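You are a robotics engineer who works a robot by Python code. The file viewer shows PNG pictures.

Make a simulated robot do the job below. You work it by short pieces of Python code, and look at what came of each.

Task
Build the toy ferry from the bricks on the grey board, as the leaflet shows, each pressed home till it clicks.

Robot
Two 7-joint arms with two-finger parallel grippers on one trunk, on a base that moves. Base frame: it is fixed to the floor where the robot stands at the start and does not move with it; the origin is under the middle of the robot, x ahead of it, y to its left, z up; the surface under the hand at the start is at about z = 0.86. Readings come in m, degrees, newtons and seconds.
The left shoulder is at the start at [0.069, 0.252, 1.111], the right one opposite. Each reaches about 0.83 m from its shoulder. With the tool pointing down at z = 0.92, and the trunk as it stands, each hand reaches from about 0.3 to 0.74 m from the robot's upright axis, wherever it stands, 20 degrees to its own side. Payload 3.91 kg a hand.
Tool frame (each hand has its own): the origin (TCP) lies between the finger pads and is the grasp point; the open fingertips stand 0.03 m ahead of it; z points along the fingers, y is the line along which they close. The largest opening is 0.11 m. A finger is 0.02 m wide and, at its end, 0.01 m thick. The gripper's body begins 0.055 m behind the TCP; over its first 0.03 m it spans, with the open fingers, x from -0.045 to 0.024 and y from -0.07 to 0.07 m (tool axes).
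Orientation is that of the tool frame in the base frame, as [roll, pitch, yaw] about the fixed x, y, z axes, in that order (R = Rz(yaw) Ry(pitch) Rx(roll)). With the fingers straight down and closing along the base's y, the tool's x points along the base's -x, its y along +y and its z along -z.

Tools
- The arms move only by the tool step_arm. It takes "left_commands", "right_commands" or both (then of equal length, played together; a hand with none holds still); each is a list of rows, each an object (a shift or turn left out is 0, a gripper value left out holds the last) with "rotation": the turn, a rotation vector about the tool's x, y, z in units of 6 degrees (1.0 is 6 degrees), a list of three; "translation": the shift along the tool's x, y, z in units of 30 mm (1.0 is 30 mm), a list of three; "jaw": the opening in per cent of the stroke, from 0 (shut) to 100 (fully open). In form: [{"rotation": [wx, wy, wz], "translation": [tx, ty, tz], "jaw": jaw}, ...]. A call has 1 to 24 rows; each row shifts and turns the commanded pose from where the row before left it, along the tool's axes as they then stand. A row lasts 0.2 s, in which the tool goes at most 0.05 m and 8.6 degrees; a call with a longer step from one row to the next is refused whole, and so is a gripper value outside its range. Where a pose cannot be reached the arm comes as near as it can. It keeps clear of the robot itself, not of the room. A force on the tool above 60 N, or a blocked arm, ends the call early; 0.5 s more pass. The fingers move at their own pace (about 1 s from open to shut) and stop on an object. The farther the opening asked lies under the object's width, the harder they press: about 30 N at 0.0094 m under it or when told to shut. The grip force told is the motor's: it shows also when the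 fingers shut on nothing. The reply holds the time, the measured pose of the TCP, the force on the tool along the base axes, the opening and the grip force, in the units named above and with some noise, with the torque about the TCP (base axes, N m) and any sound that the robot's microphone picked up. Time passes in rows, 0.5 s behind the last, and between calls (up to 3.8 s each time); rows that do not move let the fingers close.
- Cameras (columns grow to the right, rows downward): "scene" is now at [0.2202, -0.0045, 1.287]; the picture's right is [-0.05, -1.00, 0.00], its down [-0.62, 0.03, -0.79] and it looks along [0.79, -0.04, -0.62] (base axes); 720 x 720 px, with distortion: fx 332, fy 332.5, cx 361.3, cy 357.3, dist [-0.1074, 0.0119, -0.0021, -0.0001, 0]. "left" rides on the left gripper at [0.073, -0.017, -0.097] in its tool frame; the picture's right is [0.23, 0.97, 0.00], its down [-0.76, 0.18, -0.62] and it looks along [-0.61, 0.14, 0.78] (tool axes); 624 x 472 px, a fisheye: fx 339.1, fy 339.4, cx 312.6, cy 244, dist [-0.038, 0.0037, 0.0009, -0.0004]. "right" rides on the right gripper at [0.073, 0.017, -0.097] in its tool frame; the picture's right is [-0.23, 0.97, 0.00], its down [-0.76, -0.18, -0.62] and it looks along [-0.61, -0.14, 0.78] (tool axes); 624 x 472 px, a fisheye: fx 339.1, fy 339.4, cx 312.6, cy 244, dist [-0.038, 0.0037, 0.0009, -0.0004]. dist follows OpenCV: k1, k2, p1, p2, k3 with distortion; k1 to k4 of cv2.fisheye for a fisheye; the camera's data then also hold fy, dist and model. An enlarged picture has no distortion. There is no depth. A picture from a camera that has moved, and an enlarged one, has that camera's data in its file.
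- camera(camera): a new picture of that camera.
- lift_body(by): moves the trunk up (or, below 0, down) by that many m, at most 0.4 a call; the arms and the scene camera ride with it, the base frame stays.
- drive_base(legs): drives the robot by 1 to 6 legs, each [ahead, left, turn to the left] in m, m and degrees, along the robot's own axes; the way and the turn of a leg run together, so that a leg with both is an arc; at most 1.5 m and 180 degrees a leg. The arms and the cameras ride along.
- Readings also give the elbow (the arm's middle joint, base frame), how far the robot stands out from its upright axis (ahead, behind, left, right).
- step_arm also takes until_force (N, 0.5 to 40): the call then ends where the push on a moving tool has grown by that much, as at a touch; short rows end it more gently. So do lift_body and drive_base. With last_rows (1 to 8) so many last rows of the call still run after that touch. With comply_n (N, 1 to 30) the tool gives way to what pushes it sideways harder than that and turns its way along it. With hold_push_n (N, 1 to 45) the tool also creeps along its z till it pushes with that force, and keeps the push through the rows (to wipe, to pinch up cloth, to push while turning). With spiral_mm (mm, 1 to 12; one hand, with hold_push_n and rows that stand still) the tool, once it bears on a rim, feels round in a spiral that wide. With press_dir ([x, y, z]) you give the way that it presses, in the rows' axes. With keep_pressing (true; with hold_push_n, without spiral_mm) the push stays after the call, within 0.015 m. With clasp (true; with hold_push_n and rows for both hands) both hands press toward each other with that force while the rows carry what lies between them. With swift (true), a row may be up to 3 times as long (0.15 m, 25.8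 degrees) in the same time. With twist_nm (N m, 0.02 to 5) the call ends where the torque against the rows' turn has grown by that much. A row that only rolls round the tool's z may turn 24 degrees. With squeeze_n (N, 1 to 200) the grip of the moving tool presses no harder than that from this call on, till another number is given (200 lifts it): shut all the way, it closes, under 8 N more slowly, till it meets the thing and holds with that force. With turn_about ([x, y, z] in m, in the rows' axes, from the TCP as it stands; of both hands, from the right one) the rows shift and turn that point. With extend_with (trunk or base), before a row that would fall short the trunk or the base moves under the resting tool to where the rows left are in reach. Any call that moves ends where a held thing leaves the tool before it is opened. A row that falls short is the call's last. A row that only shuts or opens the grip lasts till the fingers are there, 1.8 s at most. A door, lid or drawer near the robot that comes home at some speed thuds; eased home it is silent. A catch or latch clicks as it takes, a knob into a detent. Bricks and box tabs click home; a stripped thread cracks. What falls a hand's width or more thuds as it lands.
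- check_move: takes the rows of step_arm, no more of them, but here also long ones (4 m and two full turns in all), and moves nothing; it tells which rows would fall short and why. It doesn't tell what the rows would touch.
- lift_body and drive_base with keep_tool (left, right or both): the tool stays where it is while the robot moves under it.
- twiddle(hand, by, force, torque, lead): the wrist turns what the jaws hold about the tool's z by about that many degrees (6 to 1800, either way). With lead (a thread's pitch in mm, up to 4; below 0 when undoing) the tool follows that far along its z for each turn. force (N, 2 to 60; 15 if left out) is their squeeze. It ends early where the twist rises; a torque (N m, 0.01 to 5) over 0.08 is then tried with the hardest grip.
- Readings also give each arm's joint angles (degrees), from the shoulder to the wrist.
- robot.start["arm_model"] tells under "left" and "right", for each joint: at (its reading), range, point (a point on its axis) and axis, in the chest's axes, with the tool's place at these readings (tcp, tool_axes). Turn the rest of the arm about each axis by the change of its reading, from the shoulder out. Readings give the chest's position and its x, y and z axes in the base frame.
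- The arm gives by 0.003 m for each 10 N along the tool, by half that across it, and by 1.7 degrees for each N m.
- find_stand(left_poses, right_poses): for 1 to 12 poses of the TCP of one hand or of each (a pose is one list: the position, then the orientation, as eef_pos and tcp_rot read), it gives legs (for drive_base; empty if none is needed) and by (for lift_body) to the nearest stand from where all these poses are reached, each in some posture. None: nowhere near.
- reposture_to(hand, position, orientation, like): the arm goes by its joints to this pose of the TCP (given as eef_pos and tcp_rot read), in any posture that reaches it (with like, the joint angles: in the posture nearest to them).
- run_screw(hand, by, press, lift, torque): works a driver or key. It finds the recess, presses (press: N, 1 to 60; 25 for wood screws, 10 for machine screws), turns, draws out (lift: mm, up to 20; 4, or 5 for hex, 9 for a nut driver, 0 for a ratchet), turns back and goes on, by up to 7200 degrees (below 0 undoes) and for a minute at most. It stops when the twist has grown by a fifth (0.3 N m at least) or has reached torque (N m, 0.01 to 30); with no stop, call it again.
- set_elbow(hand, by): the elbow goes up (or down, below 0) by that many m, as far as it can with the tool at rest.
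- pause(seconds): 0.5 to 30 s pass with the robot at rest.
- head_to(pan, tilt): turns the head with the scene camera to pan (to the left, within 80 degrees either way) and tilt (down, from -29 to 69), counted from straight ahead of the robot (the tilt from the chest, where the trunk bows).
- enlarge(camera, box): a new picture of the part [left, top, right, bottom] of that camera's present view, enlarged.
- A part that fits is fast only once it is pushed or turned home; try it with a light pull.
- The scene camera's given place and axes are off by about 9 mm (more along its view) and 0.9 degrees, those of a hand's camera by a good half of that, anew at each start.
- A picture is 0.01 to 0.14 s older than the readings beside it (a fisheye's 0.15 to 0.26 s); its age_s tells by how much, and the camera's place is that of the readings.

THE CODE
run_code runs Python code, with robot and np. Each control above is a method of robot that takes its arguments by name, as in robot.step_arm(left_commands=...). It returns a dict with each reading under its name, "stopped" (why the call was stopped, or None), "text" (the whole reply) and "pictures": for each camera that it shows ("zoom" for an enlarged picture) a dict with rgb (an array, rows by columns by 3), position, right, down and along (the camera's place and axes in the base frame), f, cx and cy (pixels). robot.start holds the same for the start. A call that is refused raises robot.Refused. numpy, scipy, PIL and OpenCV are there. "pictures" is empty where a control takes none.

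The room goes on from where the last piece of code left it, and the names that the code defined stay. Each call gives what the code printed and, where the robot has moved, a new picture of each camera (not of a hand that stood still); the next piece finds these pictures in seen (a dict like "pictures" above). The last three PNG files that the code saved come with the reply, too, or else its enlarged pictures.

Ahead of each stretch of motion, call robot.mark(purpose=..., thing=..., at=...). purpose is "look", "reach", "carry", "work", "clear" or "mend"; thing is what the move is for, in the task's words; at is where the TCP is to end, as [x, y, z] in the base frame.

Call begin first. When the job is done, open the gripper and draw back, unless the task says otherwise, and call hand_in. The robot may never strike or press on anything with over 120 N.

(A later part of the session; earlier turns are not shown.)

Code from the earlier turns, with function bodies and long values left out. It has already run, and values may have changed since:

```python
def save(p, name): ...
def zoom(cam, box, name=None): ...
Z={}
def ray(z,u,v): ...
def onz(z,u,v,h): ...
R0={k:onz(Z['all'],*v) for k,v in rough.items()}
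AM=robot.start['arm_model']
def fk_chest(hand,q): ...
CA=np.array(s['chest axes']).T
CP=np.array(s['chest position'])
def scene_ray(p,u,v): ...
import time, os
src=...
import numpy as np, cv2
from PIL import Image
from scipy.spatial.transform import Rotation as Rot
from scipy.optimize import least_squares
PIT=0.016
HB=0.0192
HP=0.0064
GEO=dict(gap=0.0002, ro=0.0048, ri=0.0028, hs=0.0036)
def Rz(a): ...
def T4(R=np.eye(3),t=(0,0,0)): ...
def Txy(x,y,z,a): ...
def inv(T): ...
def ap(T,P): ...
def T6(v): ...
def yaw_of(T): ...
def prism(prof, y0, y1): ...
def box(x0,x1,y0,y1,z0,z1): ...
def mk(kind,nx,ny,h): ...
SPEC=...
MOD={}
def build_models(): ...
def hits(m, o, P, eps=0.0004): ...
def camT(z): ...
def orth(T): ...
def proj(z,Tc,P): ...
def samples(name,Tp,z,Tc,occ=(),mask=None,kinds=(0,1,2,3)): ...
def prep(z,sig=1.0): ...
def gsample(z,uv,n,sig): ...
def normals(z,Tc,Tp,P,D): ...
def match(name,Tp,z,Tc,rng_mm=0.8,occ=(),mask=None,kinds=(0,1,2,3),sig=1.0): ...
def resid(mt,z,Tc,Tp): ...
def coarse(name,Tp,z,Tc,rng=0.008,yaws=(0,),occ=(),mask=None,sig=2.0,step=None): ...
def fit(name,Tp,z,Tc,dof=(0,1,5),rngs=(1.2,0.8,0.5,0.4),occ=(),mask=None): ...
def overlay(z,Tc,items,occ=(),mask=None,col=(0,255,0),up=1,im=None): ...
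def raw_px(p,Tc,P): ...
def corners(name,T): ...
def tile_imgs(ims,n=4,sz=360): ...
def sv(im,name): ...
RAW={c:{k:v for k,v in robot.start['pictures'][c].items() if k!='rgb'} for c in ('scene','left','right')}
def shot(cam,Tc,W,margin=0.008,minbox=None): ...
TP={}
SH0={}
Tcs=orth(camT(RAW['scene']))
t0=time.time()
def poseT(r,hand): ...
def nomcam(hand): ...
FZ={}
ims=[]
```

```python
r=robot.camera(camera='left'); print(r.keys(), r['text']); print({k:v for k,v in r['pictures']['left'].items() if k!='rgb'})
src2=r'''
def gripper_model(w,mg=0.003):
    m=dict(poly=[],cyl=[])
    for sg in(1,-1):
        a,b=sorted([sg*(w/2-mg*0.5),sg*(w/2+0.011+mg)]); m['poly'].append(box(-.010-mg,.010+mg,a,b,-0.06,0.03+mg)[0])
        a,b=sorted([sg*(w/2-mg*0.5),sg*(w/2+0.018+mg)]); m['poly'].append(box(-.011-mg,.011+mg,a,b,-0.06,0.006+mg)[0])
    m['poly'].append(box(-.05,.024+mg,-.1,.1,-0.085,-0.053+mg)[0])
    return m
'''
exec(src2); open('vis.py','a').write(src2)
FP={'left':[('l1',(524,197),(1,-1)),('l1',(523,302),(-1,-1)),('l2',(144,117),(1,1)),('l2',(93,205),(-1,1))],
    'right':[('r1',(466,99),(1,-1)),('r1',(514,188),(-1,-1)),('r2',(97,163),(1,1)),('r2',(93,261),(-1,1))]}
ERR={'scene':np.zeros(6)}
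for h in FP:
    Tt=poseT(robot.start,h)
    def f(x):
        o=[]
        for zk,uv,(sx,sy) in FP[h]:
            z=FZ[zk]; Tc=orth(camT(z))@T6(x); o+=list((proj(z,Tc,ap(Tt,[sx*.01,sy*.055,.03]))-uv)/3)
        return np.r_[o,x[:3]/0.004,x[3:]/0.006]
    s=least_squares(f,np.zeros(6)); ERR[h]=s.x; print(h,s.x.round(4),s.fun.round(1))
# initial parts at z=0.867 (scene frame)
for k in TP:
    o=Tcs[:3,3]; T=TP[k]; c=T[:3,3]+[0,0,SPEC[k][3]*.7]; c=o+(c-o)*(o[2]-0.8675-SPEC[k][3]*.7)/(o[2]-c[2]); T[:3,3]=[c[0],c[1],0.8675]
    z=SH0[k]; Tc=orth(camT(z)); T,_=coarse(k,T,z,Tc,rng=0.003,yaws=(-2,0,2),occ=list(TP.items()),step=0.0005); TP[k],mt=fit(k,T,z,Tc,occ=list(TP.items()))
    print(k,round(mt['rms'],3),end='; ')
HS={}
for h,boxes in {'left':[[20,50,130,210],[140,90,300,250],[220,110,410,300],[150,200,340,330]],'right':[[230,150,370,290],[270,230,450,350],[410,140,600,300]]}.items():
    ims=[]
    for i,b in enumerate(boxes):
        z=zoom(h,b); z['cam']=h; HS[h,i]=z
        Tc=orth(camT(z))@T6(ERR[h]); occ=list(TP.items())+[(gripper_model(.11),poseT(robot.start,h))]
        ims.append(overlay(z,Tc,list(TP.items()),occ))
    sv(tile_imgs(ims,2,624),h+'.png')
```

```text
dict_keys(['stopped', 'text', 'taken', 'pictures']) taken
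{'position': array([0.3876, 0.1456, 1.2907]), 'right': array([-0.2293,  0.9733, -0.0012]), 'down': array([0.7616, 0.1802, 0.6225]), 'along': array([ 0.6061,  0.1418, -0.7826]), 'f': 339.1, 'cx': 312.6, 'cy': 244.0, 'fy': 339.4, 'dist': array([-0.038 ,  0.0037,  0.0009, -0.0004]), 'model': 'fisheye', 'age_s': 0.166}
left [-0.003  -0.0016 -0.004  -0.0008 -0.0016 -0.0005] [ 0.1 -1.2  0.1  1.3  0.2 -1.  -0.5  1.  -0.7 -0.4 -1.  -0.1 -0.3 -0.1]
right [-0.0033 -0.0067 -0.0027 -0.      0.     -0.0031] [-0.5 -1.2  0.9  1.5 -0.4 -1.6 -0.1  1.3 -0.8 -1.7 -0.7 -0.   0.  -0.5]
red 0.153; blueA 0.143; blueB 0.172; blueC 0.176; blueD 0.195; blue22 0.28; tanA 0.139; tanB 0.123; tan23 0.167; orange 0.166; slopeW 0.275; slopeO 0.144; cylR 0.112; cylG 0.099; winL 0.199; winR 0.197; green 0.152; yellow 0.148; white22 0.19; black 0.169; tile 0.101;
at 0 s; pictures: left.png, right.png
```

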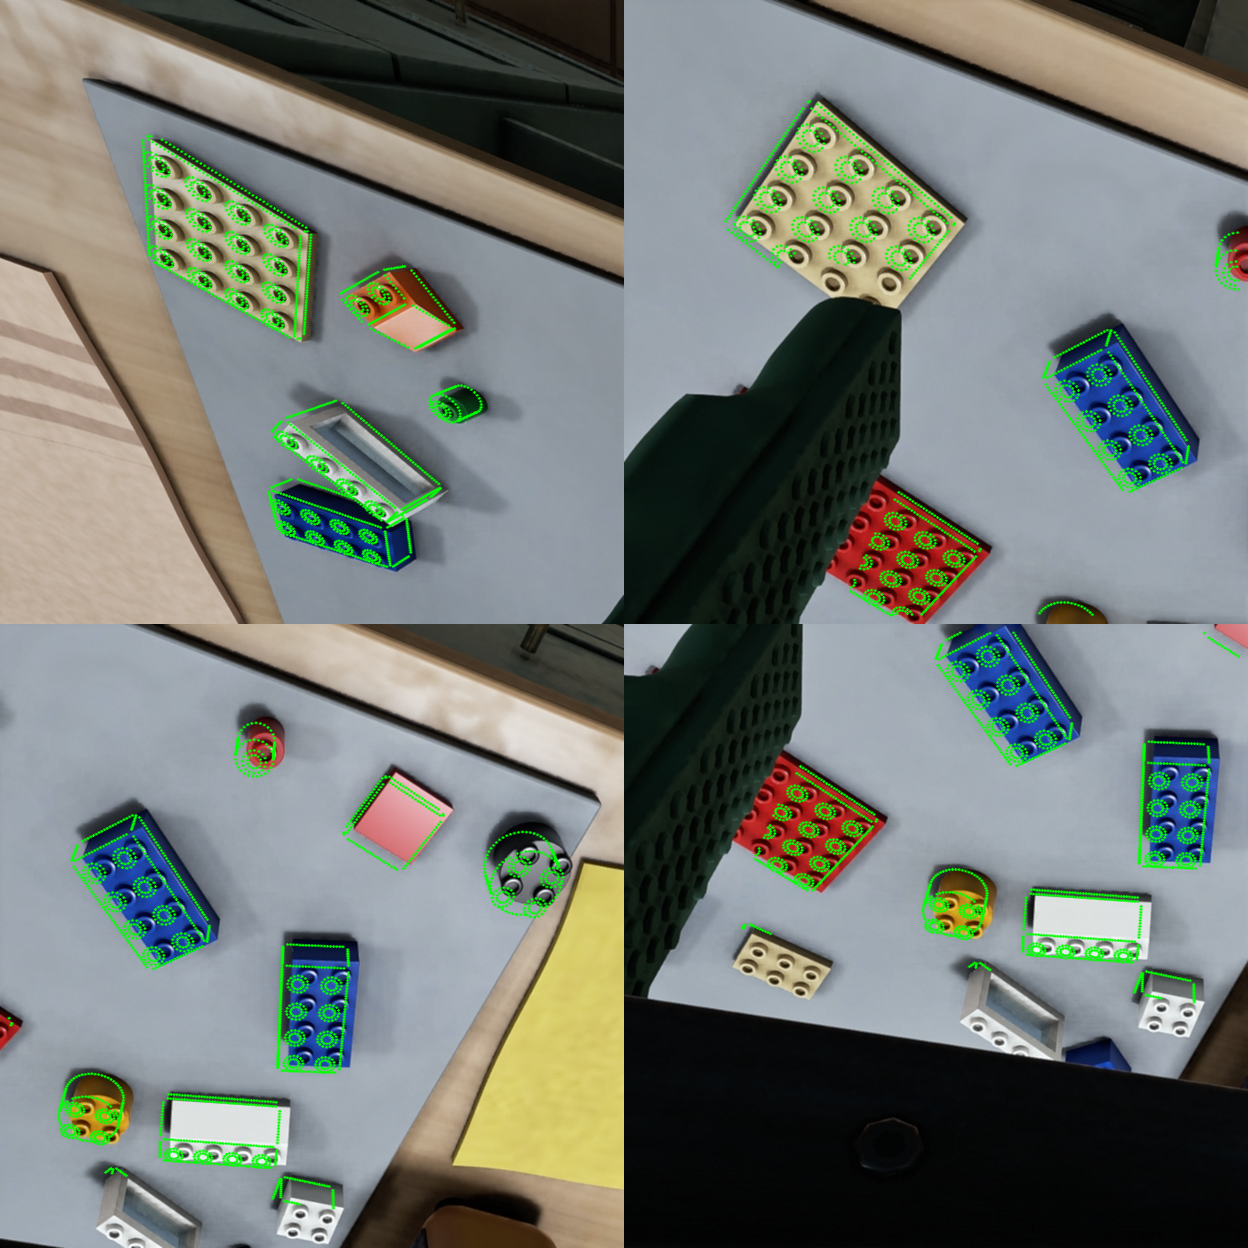

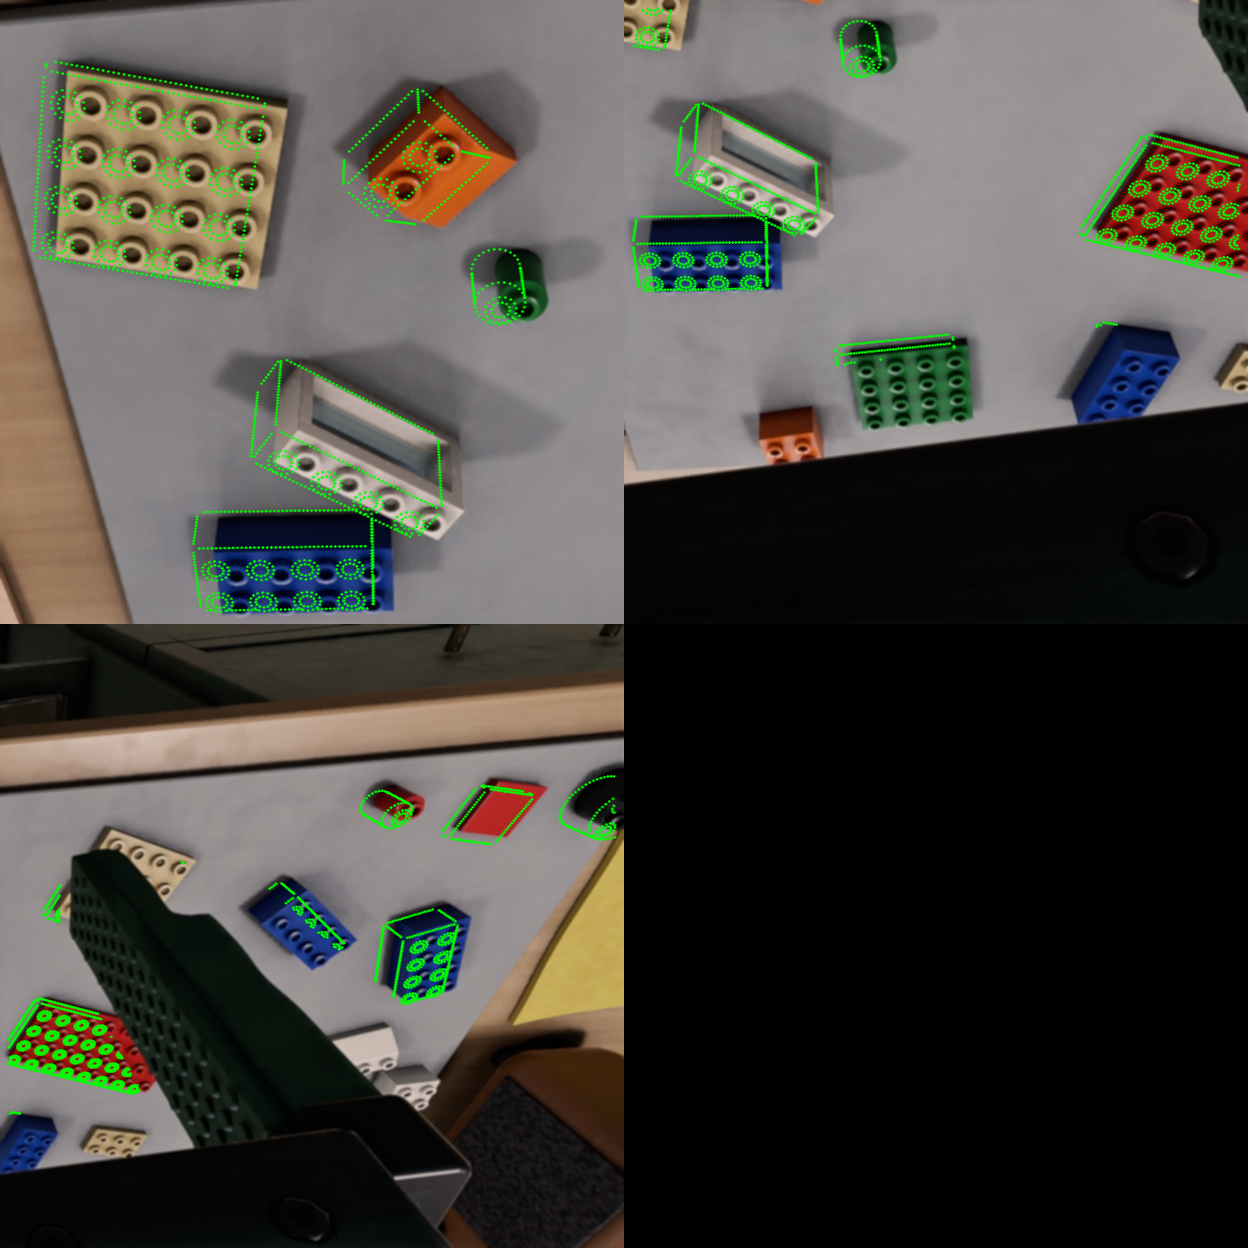

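```python
src3=r'''
SC6=np.array([1e-3]*3+[1e-3]*3)
def cam_align(shots,parts,occ,E0,rng=0.012,names=None):
    # rough alignment of one camera station: per-part coarse search, then robust camera fit
    obs=[]
    for z in shots:
        Tc=orth(camT(z))@T6(E0)
        for k,T in parts.items():
            if names and k not in names: continue
            P,_,_=samples(k,T,z,Tc,occ); P0,_,_=samples(k,T,z,Tc)
            uv=proj(z,Tc,corners(k,T))
            if len(P)<50 or len(P)<0.6*len(P0) or uv.min()<0 or uv.max()>z['rgb'].shape[0]: continue
            T2,sc=coarse(k,T,z,Tc,rng=rng,occ=occ,step=0.001,sig=1.5)
            obs.append((z,k,T[:3,3]+[0,0,MOD[k]['h']],proj(z,Tc,T2[:3,3]+[0,0,MOD[k]['h']])))
    def f(x): return np.r_[np.concatenate([(proj(z,orth(camT(z))@T6(E0+x*SC6),P)-uv)/z['f']*400 for z,k,P,uv in obs]),x/12]
    s=least_squares(f,np.zeros(6),loss='soft_l1',f_scale=0.5); s=least_squares(f,s.x,loss='cauchy',f_scale=0.7)
    return E0+s.x*SC6,[(o[1],round(float(np.hypot(*r)),1)) for o,r in zip(obs,s.fun[:-6].reshape(-1,2))]
class LS:
    # small block Gauss-Newton; variables are named arrays
    def __init__(s): s.v={}; s.f=[]
    def var(s,k,x): s.v[k]=np.array(x,float)
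    def add(s,keys,fn,robust=None): s.f.append((keys,fn,robust))
    def solve(s,it=4,fixed=()):
        idx={};n=0
        for k,x in s.v.items():
            if k in fixed: continue
            idx[k]=np.arange(n,n+len(x)); n+=len(x)
        for _ in range(it):
            H=np.eye(n)*1e-3; g=np.zeros(n)
            for keys,fn,rb in s.f:
                a=[s.v[k].copy() for k in keys]; r=np.atleast_1d(fn(*a)); J=[];I=[]
                for i,k in enumerate(keys):
                    if k not in idx: continue
                    for j in range(len(a[i])):
                        a[i][j]+=1e-6; J.append((fn(*a)-r)/1e-6); a[i][j]-=1e-6
                    I+=list(idx[k])
                if not I: continue
                J=np.array(J).reshape(len(I),-1).T; w=np.ones(len(r)) if rb is None else 1/(1+(r/rb)**2)
                H[np.ix_(I,I)]+=J.T@(J*w[:,None]); g[I]+=J.T@(r*w)
            d=-np.linalg.solve(H,g)
            for k in idx: s.v[k]+=d[idx[k]]
        C=np.linalg.inv(H); s.sd={k:np.sqrt(np.diag(C)[i]) for k,i in idx.items()}
def Tpart(p,zb): return T4(Rz(np.degrees(p[2])),(p[0],p[1],zb))
def ppart(T): return np.array([T[0,3],T[1,3],np.radians(yaw_of(T))])
'''
exec(src3); open('vis.py','a').write(src3)
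t0=time.time()
EST={}
for h in ('left','right'):
    occ=list(TP.items())+[(gripper_model(.11),poseT(robot.start,h))]
    EST[h],rep=cam_align([z for (c,i),z in HS.items() if c==h],TP,occ,ERR[h],rng=0.013); print(h,EST[h].round(4),rep)
EST['scene']=np.zeros(6)
ZB=0.8675
def ba0(rng,it=3):
    global ZB
    ls=LS(); ls.var('zb',[ZB])
    for c in EST: ls.var(c,EST[c])
    for k in TP: ls.var(k,ppart(TP[k]))
    MT=[]
    for z,names in [(z,[k]) for k,z in SH0.items()]+[(z,list(TP)) for z in HS.values()]:
        c=z['cam']; C0=orth(camT(z)); Tc=C0@T6(EST[c]); occ=list(TP.items())+[(gripper_model(.11,0.004),poseT(robot.start,h)) for h in('left','right')]
        for k in names:
            mt=match(k,TP[k],z,Tc,rng,occ)
            if mt is None or len(mt['P'])<30: continue
            sg=0.2*np.sqrt(len(mt['P'])/25); MT.append((c,k,mt,z))
            ls.add([c,k,'zb'],lambda e,p,zb,mt=mt,z=z,C0=C0,sg=sg: resid(mt,z,C0@T6(e),Tpart(p,zb[0]))*mt['w']/sg,0.25/sg)
    ls.add(['scene'],lambda e:e/np.array([.005,.005,.008,.009,.009,.009]))
    for h in FP:
        Tt=poseT(robot.start,h)
        ls.add([h],lambda e:e/np.array([.003,.003,.005,.005,.005,.005]))
        ls.add([h],lambda e,h=h,Tt=Tt:np.concatenate([(proj(FZ[zk],orth(camT(FZ[zk]))@T6(e),ap(Tt,[sx*.0092,sy*.055,.03]))-uv)/6 for zk,uv,(sx,sy) in FP[h]]))
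    ls.solve(it); ZB=ls.v['zb'][0]
    for c in EST: EST[c]=ls.v[c]
    for k in TP: TP[k]=Tpart(ls.v[k],ZB)
    return ls,MT
for rg in (1.2,0.8,0.6,0.5): ls,MT=ba0(rg)
print('zb',ZB,ls.sd['zb'])
for c in EST: print(c,EST[c].round(4),ls.sd[c].round(4))
print([(c[0],k,round(float(np.median(np.abs(resid(mt,z,orth(camT(z))@T6(EST[c]),TP[k])))),2)) for c,k,mt,z in MT])
for k in TP: print(k,TP[k][:2,3].round(4),round(yaw_of(TP[k]),1))
ims=[overlay(z,orth(camT(z))@T6(EST[c]),list(TP.items()),list(TP.items())) for (c,i),z in HS.items()]
sv(tile_imgs([ims[i] for i in (2,3,4,5)],2,624),'a.png'); print(time.time()-t0)
```

```text
left [-0.0105  0.0059 -0.0037  0.0094  0.002   0.0128] [('blueD', 0.2), ('tanB', 0.9), ('slopeO', 0.1), ('cylG', 0.8), ('winR', 0.4), ('blueB', 0.5), ('tanA', 0.5), ('blueA', 0.3), ('blueB', 0.5), ('slopeW', 0.2), ('cylR', 0.3), ('yellow', 0.4), ('black', 0.3), ('tile', 0.8), ('blueA', 0.4), ('slopeW', 1.4), ('yellow', 0.4)]
right [-0.0108 -0.0046  0.0004  0.0054  0.0007  0.006 ] [('blueD', 0.3), ('tanB', 1.0), ('slopeO', 0.6), ('cylG', 0.4), ('winR', 0.4), ('blueD', 0.3), ('cylG', 0.4), ('winR', 0.5), ('blueA', 0.5), ('cylR', 0.1), ('tile', 0.7)]
zb 0.8673384259916961 [0.00080129]
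left [-0.0039 -0.0014 -0.0033 -0.0009  0.004  -0.0002] [0.0004 0.0005 0.0009 0.0007 0.0014 0.0015]
right [-0.0032 -0.0066 -0.0027  0.0008 -0.0009 -0.0042] [0.0004 0.0005 0.0009 0.0007 0.0014 0.0015]
scene [-0.007   0.0061 -0.0002  0.0088 -0.0011 -0.0099] [0.0006 0.0005 0.0008 0.0005 0.0016 0.0012]
[('s', 'red', 0.15), ('s', 'blueA', 0.14), ('s', 'blueB', 0.13), ('s', 'blueC', 0.17), ('s', 'blueD', 0.15), ('s', 'blue22', 0.25), ('s', 'tanA', 0.14), ('s', 'tanB', 0.13), ('s', 'tan23', 0.18), ('s', 'orange', 0.17), ('s', 'slopeW', 0.2), ('s', 'slopeO', 0.18), ('s', 'cylR', 0.19), ('s', 'cylG', 0.21), ('s', 'winL', 0.19), ('s', 'winR', 0.17), ('s', 'green', 0.13), ('s', 'yellow', 0.14), ('s', 'white22', 0.19), ('s', 'black', 0.2), ('s', 'tile', 0.11), ('l', 'blueD', 0.4), ('l', 'tanB', 0.3), ('l', 'slopeO', 0.24), ('l', 'cylG', 0.12), ('l', 'winR', 0.34), ('l', 'red', 0.2), ('l', 'blueB', 0.17), ('l', 'tanA', 0.1), ('l', 'cylR', 0.24), ('l', 'blueA', 0.16), ('l', 'blueB', 0.16), ('l', 'slopeW', 0.31), ('l', 'cylR', 0.23), ('l', 'yellow', 0.23), ('l', 'black', 0.19), ('l', 'tile', 0.13), ('l', 'red', 0.21), ('l', 'blueA', 0.16), ('l', 'blueB', 0.18), ('l', 'slopeW', 0.32), ('l', 'yellow', 0.24), ('r', 'blueD', 0.3), ('r', 'tanB', 0.11), ('r', 'slopeO', 0.16), ('r', 'cylG', 0.15), ('r', 'winR', 0.22), ('r', 'red', 0.36), ('r', 'blueD', 0.32), ('r', 'tanB', 0.12), ('r', 'cylG', 0.11), ('r', 'winR', 0.25), ('r', 'red', 0.54), ('r', 'blueA', 0.47), ('r', 'blueB', 0.21), ('r', 'cylR', 0.23), ('r', 'black', 0.46), ('r', 'tile', 0.14)]
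red [0.7134 0.0009] 60.5
blueA [0.6653 0.2178] 10.9
blueB [0.621  0.1272] 41.1
blueC [ 0.817  -0.0614] 155.4
blueD [ 0.6776 -0.2551] 79.0
blue22 [0.8793 0.216 ] 36.6
tanA [0.5676 0.0087] 58.5
tanB [ 0.5177 -0.2576] 66.5
tan23 [0.8354 0.0197] 68.1
orange [ 0.8307 -0.2495] 0.9
slopeW [0.7573 0.1888] -171.5
slopeO [ 0.5282 -0.1751] 33.6
cylR [0.5417 0.1629] 98.4
cylG [ 0.5741 -0.1589] 111.9
winL [0.8329 0.1573] 55.9
winR [ 0.6215 -0.2182] 44.9
green [ 0.8055 -0.1748] 86.6
yellow [0.7576 0.1186] 87.1
white22 [0.8087 0.2462] 87.6
black [0.5681 0.2911] 84.7
tile [0.5626 0.2292] 70.5
20.32519793510437
at 0 s; pictures: a.png
```

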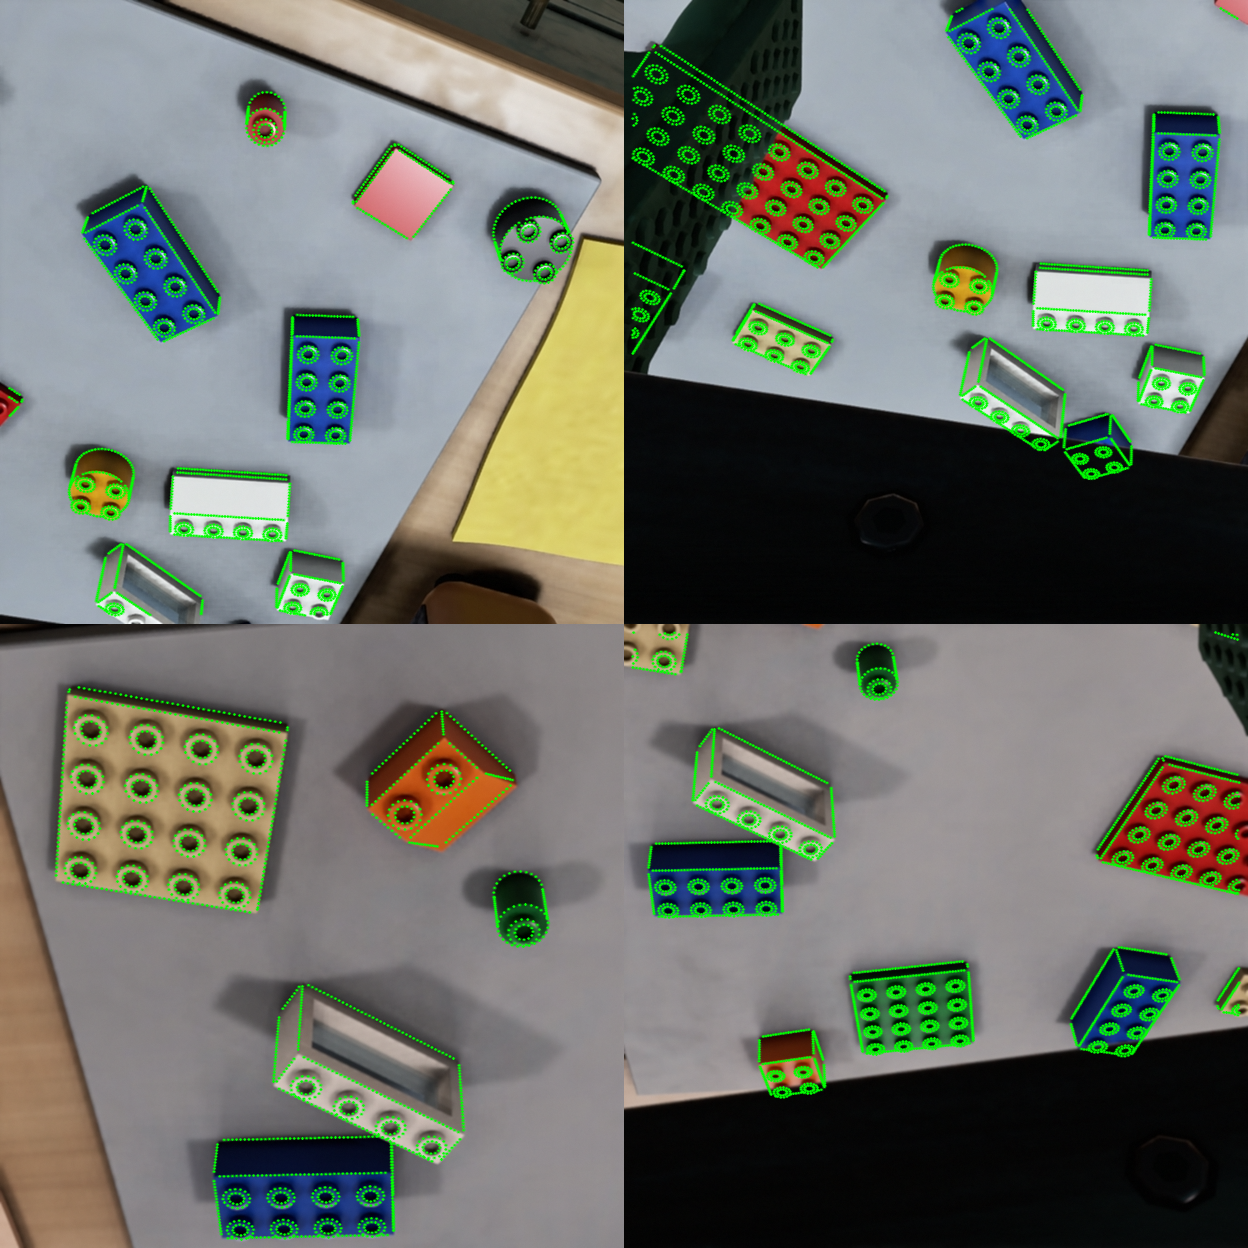

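```python
ERR=EST
def cT(z): return orth(camT(z))@T6(ERR[z['cam']])
def rayc(z,u,v):
    T=cT(z); d=T[:3,:3]@np.array([(u-z['cx'])/z['f'],(v-z['cy'])/z['f'],1]); return T[:3,3],d/np.linalg.norm(d)
def onzc(z,u,v,h):
    o,d=rayc(z,u,v); return o+d*(h-o[2])/d[2]
zr1=zoom('scene',[135,225,275,365]); zr1['cam']='scene'
zr2=zoom('right',[520,230,624,390]); zr2['cam']='right'
def grid(z,hs=(0.86,),xs=np.arange(0.75,1.11,0.05),ys=np.arange(0.2,0.51,0.05)):
    im=z['rgb'].copy()
    for x in xs:
        for y in ys:
            u,v=proj(z,cT(z),np.array([x,y,hs[0]])); 
            if abs(u)<2000 and abs(v)<2000: cv2.circle(im,(int(u),int(v)),2,(0,255,0),-1); cv2.putText(im,'%d,%d'%(round(x*100),round(y*100)),(int(u)+3,int(v)),0,0.3,(0,255,255))
    return im
sv(grid(zr1),'a.png'); sv(grid(zr2),'b.png')
Z['all']['cam']='scene'
print(onzc(Z['all'],204,203,0.86),onzc(Z['all'],451,217,0.86))
for uv in [(14,453),(699,508),(173,236),(600,258)]: print(onzc(Z['all'],*uv,ZB).round(3))
```

```text
[1.05268264 0.23772238 0.86      ] [ 0.99182826 -0.17791441  0.86      ]
[0.536 0.311 0.867]
[ 0.458 -0.298  0.867]
[0.93  0.259 0.867]
[ 0.85  -0.369  0.867]
at 0 s; pictures: a.png, b.png
```

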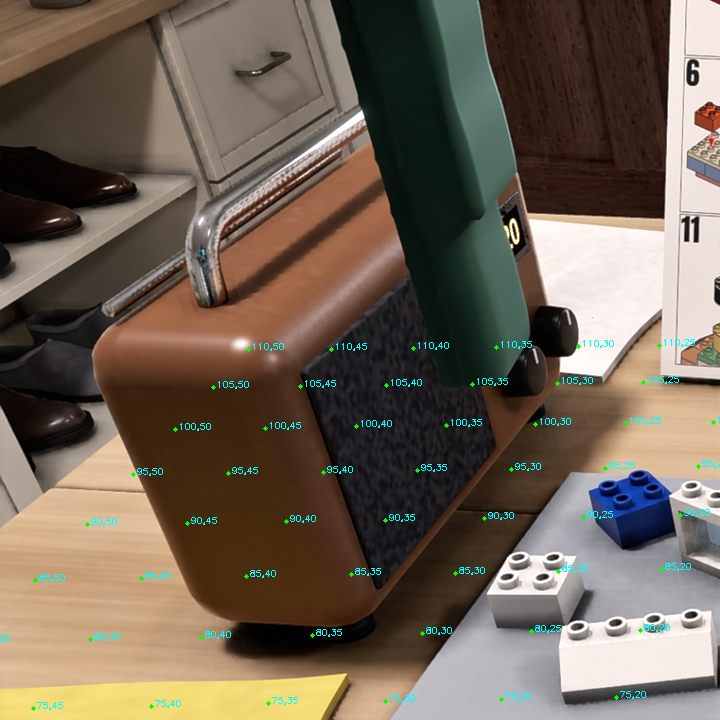

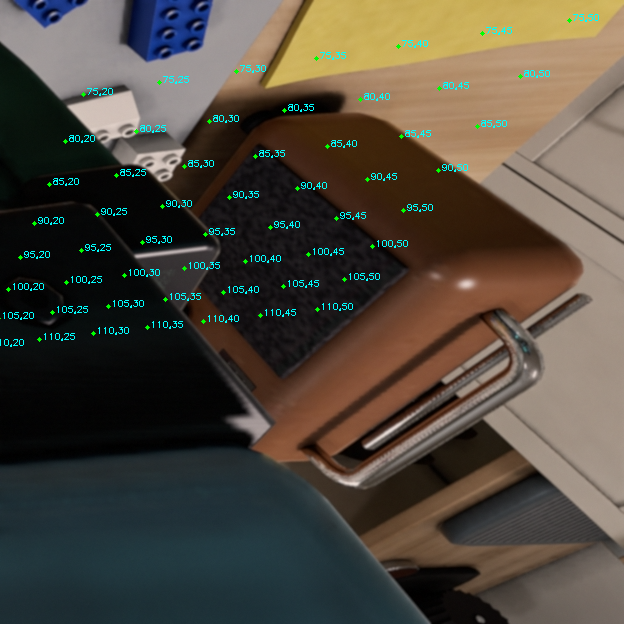

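```python
def tri(obs):
    A=np.zeros((3,3));b=np.zeros(3)
    for z,u,v in obs:
        o,d=rayc(z,u,v); M=np.eye(3)-np.outer(d,d); A+=M; b+=M@o
    return np.linalg.solve(A,b)
g1=tri([(zr1,303,374),(zr2,408,270)]); g2=tri([(zr1,378,588),(zr2,257,153)]); print(g1.round(3),g2.round(3))
print(onzc(zr1,497,448,g2[2]).round(3), onzc(zr2,280,380,g1[2]).round(3))
print('handle',tri([(zr1,203,225),(zr2,535,362)]).round(3),'back top',tri([(zr1,95,352),(zr2,583,268)]).round(3))
for h in(.89,.90,.91): print(onzc(zr1,535,370,h).round(3),onzc(zr1,565,330,h).round(3))

def toolR(psi): return Rz(psi)@np.diag([-1.,1,-1])
def chestT(x,y,hd,dz=0):
    return T4(Rz(hd),(x,y,0))@T4(CA,CP+[0,0,dz])
def ik(hand,Tw,Ch,q0=None,elb=None,n=1):
    m=AM[hand]; lo=np.array(m['range'])[:,0]+1; hi=np.array(m['range'])[:,1]-1
    Tt=inv(Ch)@Tw; best=None
    for q in ([q0] if q0 is not None else [[140,30,-70,60,-65,100,j] for j in(-130,-40,50,130)]):
        q=np.clip(q,lo+.1,hi-.1)
        def f(x):
            p,R,pts=fk_chest(hand,x)
            return np.r_[(p-Tt[:3,3])*1000,Rot.from_matrix(R@Tt[:3,:3].T).as_rotvec()*200,(x-q)*0.002]
        s=least_squares(f,q,bounds=(lo,hi),max_nfev=60); e=np.linalg.norm(s.fun[:6])
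        if best is None or e<best[0]: best=(e,s.x)
        if e<0.3: break
    return best
Ch=chestT(0.19,0.04,-8)
for hand,k,psi in [('left','red',60.5),('left','red',240.5),('right','red',-119.5),('right','red',60.5),('left','red',-29.5),('right','red',-29.5),('left','blue22',36.6),('right','blueC',-114.6),('left','blueC',65.4),('left','tan23',68.1),('right','orange',-89),('right','tanB',-113.5),('left','cylR',0),('left','black',84.7),('left','tanA',58.5),('right','tanA',-121.5)]:
    for zz in (0.90,0.99):
        e,q=ik(hand,T4(toolR(psi),[*TP[k][:2,3],zz]),Ch); p,R,pts=fk_chest(hand,q)
        print(hand,k,psi,zz,round(e,1),q.round(0),ap(Ch,pts[3]).round(2))
```

```text
[0.799 0.312 0.994] [0.813 0.319 0.881]
[0.936 0.299 0.881] [0.933 0.298 0.994]
handle [0.826 0.346 1.045] back top [0.8   0.392 1.004]
[1.008 0.296 0.89 ] [1.059 0.292 0.89 ]
[0.988 0.288 0.9  ] [1.038 0.284 0.9  ]
[0.968 0.281 0.91 ] [1.016 0.277 0.91 ]
left red 60.5 0.9 0.0 [116.  16. -89.  87. -93.  90. -40.] [0.63 0.3  1.09]
left red 60.5 0.99 0.0 [128.  16. -91.  86. -81.  92. -41.] [0.62 0.3  1.16]
left red 240.5 0.9 0.0 [118.  16. -93.  87. -90.  87. 140.] [0.63 0.3  1.11]
left red 240.5 0.99 0.0 [ 139.   14. -106.   86.  -69.   81.  136.] [0.61 0.29 1.22]
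right red -119.5 0.9 0.0 [117.   5. -90.  77. -92.  89.   4.] [ 0.55 -0.26  1.1 ]
right red -119.5 0.99 0.0 [127.   4. -89.  76. -83.  94.   3.] [ 0.55 -0.26  1.16]
right red 60.5 0.9 0.0 [ 146.   -8. -135.   77.  -45.   57.  171.] [ 0.53 -0.2   1.24]
right red 60.5 0.99 0.0 [ 152.   -4. -126.   76.  -45.   68.  171.] [ 0.51 -0.21  1.28]
left red -29.5 0.9 0.0 [ 118.   16.  -93.   87.  -90.   87. -130.] [0.63 0.3  1.11]
left red -29.5 0.99 0.0 [ 127.   16.  -89.   86.  -83.   94. -131.] [0.62 0.3  1.16]
right red -29.5 0.9 0.0 [117.   5. -91.  77. -91.  88. -86.] [ 0.55 -0.26  1.1 ]
right red -29.5 0.99 0.0 [128.   4. -91.  76. -81.  92. -87.] [ 0.55 -0.26  1.17]
left blue22 36.6 0.9 0.0 [ 118.   29.  -92.   58.  -89.   87. -107.] [0.61 0.37 1.11]
left blue22 36.6 0.99 0.0 [ 126.   29.  -91.   56.  -86.   96. -108.] [0.61 0.37 1.15]
right blueC -114.6 0.9 0.0 [117.  -1. -91.  45. -90.  88. -27.] [ 0.56 -0.23  1.1 ]
right blueC -114.6 0.99 0.0 [127.  -2. -94.  43. -81.  93. -28.] [ 0.55 -0.22  1.16]
left blueC 65.4 0.9 0.0 [117.  -7. -90.  38. -92.  89. -62.] [0.61 0.16 1.1 ]
left blueC 65.4 0.99 0.0 [126.  -8. -92.  35. -84.  95. -63.] [0.6  0.16 1.15]
left tan23 68.1 0.9 0.0 [117.   7. -91.  52. -91.  88. -59.] [0.63 0.25 1.1 ]
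left tan23 68.1 0.99 0.0 [125.   7. -88.  50. -87.  96. -60.] [0.62 0.24 1.15]
right orange -89 0.9 0.0 [118.  18. -92.  48. -89.  87. -69.] [ 0.54 -0.34  1.1 ]
right orange -89 0.99 0.0 [126.  17. -91.  46. -86.  95. -70.] [ 0.54 -0.33  1.15]
right tanB -113.5 0.9 0.0 [114.  63. -89. 136. -94.  89.  -1.] [ 0.36 -0.52  1.1 ]
right tanB -113.5 0.99 0.0 [130.  62. -88. 134. -78.  95.  -2.] [ 0.36 -0.52  1.15]
left cylR 0 0.9 0.0 [115.  48. -90. 140. -95.  90. -80.] [0.57 0.47 1.09]
left cylR 0 0.99 0.0 [129.  48. -85. 139. -76.  93. -80.] [0.56 0.47 1.16]
left black 84.7 0.9 0.0 [115.  75. -90. 140. -94.  88. -22.] [0.45 0.58 1.1 ]
left black 84.7 0.99 0.0 [129.  74. -85. 139. -77.  97. -22.] [0.45 0.57 1.13]
left tanA 58.5 0.9 0.0 [117.  19. -92. 117. -93.  89. -15.] [0.63 0.31 1.1 ]
left tanA 58.5 0.99 0.0 [135.  19. -94. 116. -75.  85. -17.] [0.61 0.31 1.2 ]
right tanA -121.5 0.9 0.0 [116.  11. -91. 111. -93.  89.  33.] [ 0.55 -0.3   1.09]
right tanA -121.5 0.99 0.0 [138.  11. -96. 110. -73.  82.  30.] [ 0.53 -0.3   1.22]
at 0 s; pictures: none, as the robot has not moved
```

```python
zg1=zoom('scene',[0,0,300,310]); zg1['cam']='scene'
zg2=zoom('scene',[420,0,720,380]); zg2['cam']='scene'
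def drawbox(im,z,T,b,col):
    _,ed=box(*b)
    for a,c in ed:
        uv=proj(z,cT(z),ap(T,[a,c])).astype(int); cv2.line(im,tuple(map(int,uv[0])),tuple(map(int,uv[1])),col,1)
for z,h,nm in((zg1,'left','a.png'),(zg2,'right','b.png')):
    im=(np.clip((z['rgb']/255.)**0.6,0,1)*255).astype(np.uint8).copy(); T=poseT(robot.start,h)
    drawbox(im,z,T,(-.045,.024,-.07,.07,-.085,-.055),(255,0,0))
    for sg in (1,-1): drawbox(im,z,T,(-.01,.01,*sorted([sg*.055,sg*.065]),-.03,.03),(255,255,0))
    sv(im,nm)
```

```text
at 0 s; pictures: a.png, b.png
```

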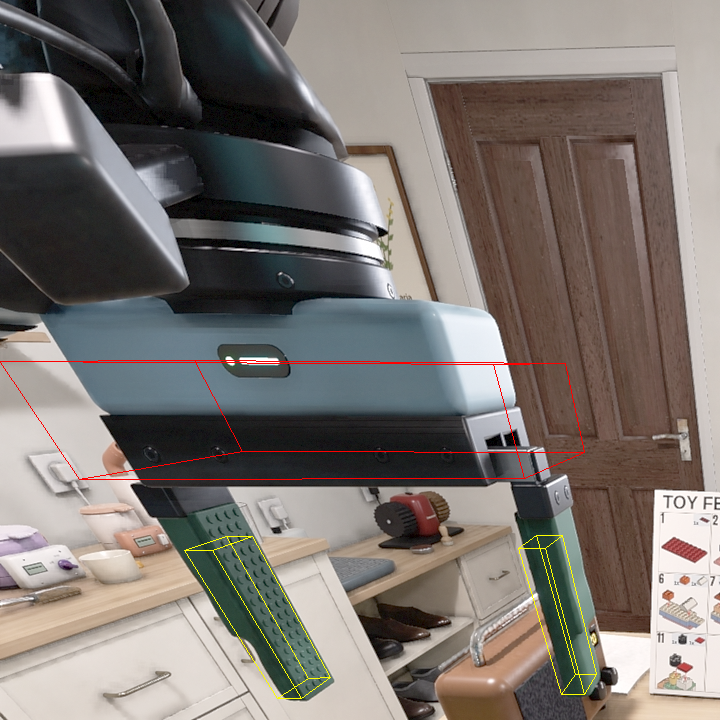

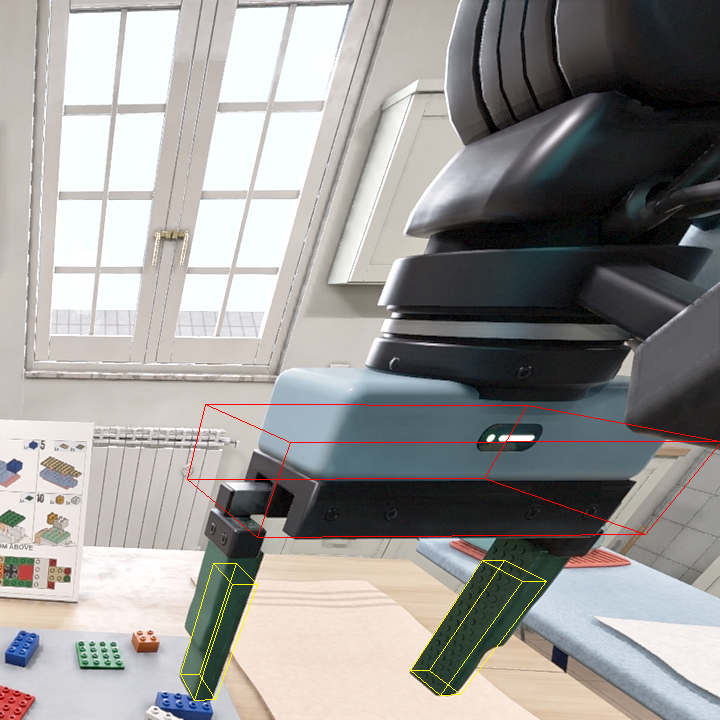

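```python
LOG=[]
robot.mark(purpose='look',thing='the bricks on the grey board',at=[0.46,0.162,1.195])
r=robot.head_to(pan=0,tilt=54); LOG.append(r); print(r['text'])
for h in ('left','right'):
    if h in r['pictures']: print((inv(poseT(r,h))@orth(camT(r['pictures'][h]))).round(4))
print(r['pictures'].keys())
```

```text
clock: 1.2
left_eef_pos: [0.4597, 0.1619, 1.1951]
left_tcp_rot: [-179.9, -0.1, -179.9]
left_ft_force: [-0.1, 0.1, 1.1]
left_moment: [0.01, 0.03, -0.03]
left_grip_width: 0.11
left_grasp_force: 0.0
left_joint angles: [143.8, 32.4, -75.7, 92.6, -65.5, 115.2, -111.5]
left_elbow: [0.3321, 0.4052, 1.2435]
right_eef_pos: [0.3997, -0.1636, 1.1643]
right_tcp_rot: [180.0, 0.0, -180.0]
right_ft_force: [0.5, 0.7, 0.4]
right_moment: [0.02, 0.01, 0.01]
right_grip_width: 0.1099
right_grasp_force: 0.0
right_joint angles: [145.7, 38.9, -78.0, 109.2, -59.4, 108.7, -102.2]
right_elbow: [0.3158, -0.4413, 1.2413]
trunk travel left (down, up): [-0.375, 0.139]
robot x, y, heading: [0.0018, 0.0011, -0.1]
stands out: [0.508, 0.3, 0.479, 0.506]
chest position: [0.0517, -0.0001, 1.1207]
chest axes: [[0.8749, 0.0, -0.4843], [0.0, 1.0, 0.0], [0.4843, 0.0, 0.8749]]
head pan, tilt: [-0.1, 53.9]
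dict_keys([])
at 1 s; pictures: scene
```

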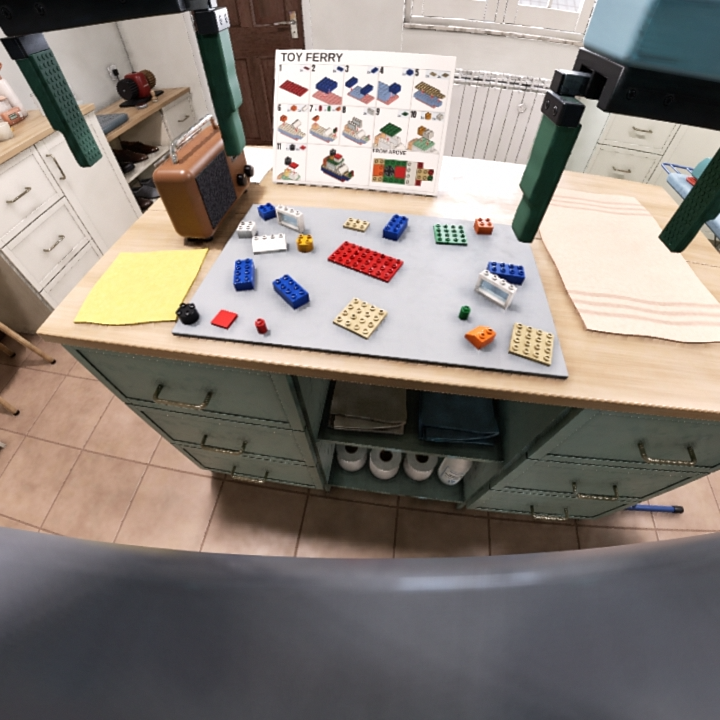

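```python
robot.mark(purpose='reach',thing='the bricks on the grey board',at=[0.656,0.137,1.195])
d=Rz(4)@np.array([0.177,0.04,0])
r=robot.drive_base(legs=[[round(d[0],4),round(d[1],4),-8]]); LOG.append(r); print(r['text'])
print(r['pictures'].keys())
```

```text
clock: 3.3
left_eef_pos: [0.6489, 0.1362, 1.194]
left_tcp_rot: [-180.0, 0.0, 172.1]
left_ft_force: [-0.3, -0.1, -0.5]
left_moment: [0.0, 0.0, 0.03]
left_grip_width: 0.11
left_grasp_force: 0.1
left_joint angles: [143.8, 32.3, -75.7, 92.6, -65.5, 115.2, -111.5]
left_elbow: [0.5579, 0.3971, 1.2422]
right_eef_pos: [0.544, -0.1767, 1.1643]
right_tcp_rot: [180.0, 0.0, 172.0]
right_ft_force: [0.0, -0.2, 0.3]
right_moment: [0.0, 0.0, -0.02]
right_grip_width: 0.1099
right_grasp_force: 0.0
right_joint angles: [145.7, 38.9, -78.0, 109.2, -59.4, 108.7, -102.2]
right_elbow: [0.4209, -0.4359, 1.2429]
trunk travel left (down, up): [-0.375, 0.139]
robot x, y, heading: [0.1737, 0.0387, -7.8]
stands out: [0.508, 0.3, 0.479, 0.507]
chest position: [0.2226, 0.0338, 1.1209]
chest axes: [[0.8667, -0.121, -0.484], [0.1384, 0.9904, 0.0001], [0.4793, -0.0671, 0.8751]]
head pan, tilt: [-0.1, 53.9]
dict_keys([])
at 3 s; pictures: scene, right, left
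```

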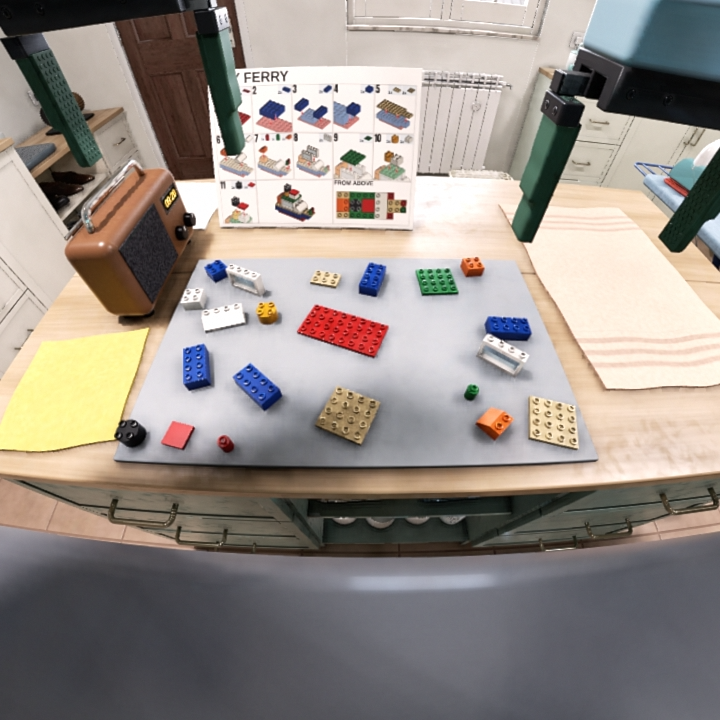

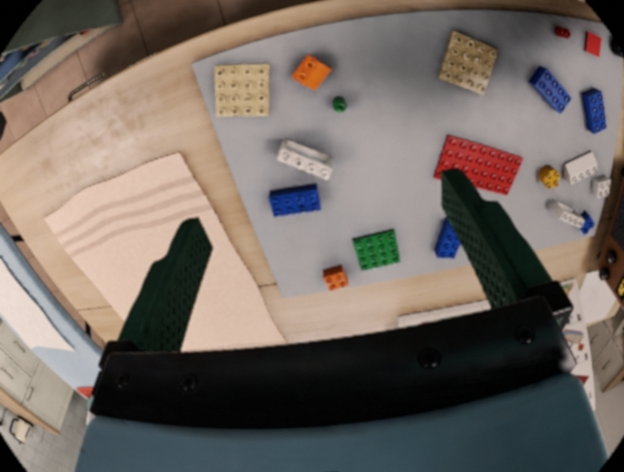

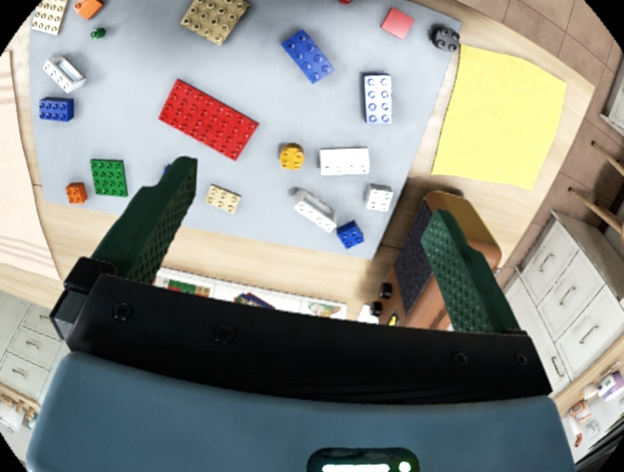

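```python
def chest_of(r): return orth(T4(np.array(r['chest axes']).T,r['chest position']))
def fkT(r,h):
    p,R,_=fk_chest(h,r[h+'_joint angles']); return orth(chest_of(r)@T4(R,p))
def p6(T): return np.r_[T[:3,3]*1000,np.degrees(Rot.from_matrix(T[:3,:3]).as_rotvec())].round(2)
LAST=r
NOM={h:inv(fkT(robot.start,h))@orth(camT(RAW[h])) for h in('left','right')}
for h in ('left','right'):
    for rr,pc in((robot.start,RAW[h]),(r,seen[h])):
        print(h,'tcp->cam',(inv(poseT(rr,h))@orth(camT(pc)))[:3,3].round(4),'fk->cam',(inv(fkT(rr,h))@orth(camT(pc)))[:3,3].round(4), p6(inv(poseT(rr,h))@fkT(rr,h)))
t0=time.time()
SH1=[]
Tcs=orth(camT(seen['scene']))@T6(ERR['scene'])
groups=[['red'],['blueA','blueB'],['blue22','winL','white22','slopeW','yellow'],['tan23','blueC'],['green','orange'],['blueD','winR'],['cylG','slopeO','tanB'],['tanA'],['black','tile','cylR']]
for g in groups:
    z=shot('scene',Tcs,np.vstack([corners(k,TP[k]) for k in g])); SH1.append((z,g))
for h,gs in {'left':[['red','tan23'],['blueA','blueB'],['blue22','winL','white22','slopeW','yellow'],['black','tile']],'right':[['red'],['cylG','slopeO','tanB'],['blueD','winR'],['green','orange'],['tanA']]}.items():
    Tch=orth(camT(seen[h]))@T6(ERR[h])
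    for g in gs:
        z=shot(h,Tch,np.vstack([corners(k,TP[k]) for k in g])); SH1.append((z,g))
ims=[overlay(z,cT(z),[(k,TP[k]) for k in g],list(TP.items())) for z,g in SH1]
sv(tile_imgs([ims[i] for i in (0,2,6,9,11,14)],3,500),'a.png'); print(time.time()-t0)
```

```text
left tcp->cam [ 0.0723 -0.0163 -0.0954] fk->cam [ 0.073  -0.0158 -0.0964] [-0.77 -0.59  0.85 -0.12 -0.04  0.17]
left tcp->cam [ 0.0722 -0.0155 -0.0974] fk->cam [ 0.0729 -0.0166 -0.0967] [-0.72  0.99 -0.62 -0.03  0.04  0.13]
right tcp->cam [ 0.0719  0.0167 -0.0964] fk->cam [ 0.0724  0.0172 -0.0962] [-0.59 -0.5  -0.2  -0.03 -0.04  0.08]
right tcp->cam [ 0.0717  0.0172 -0.0968] fk->cam [ 0.0727  0.0172 -0.0964] [-1.14 -0.   -0.51 -0.04 -0.06  0.03]
22.843141794204712
at 3 s; pictures: a.png
```

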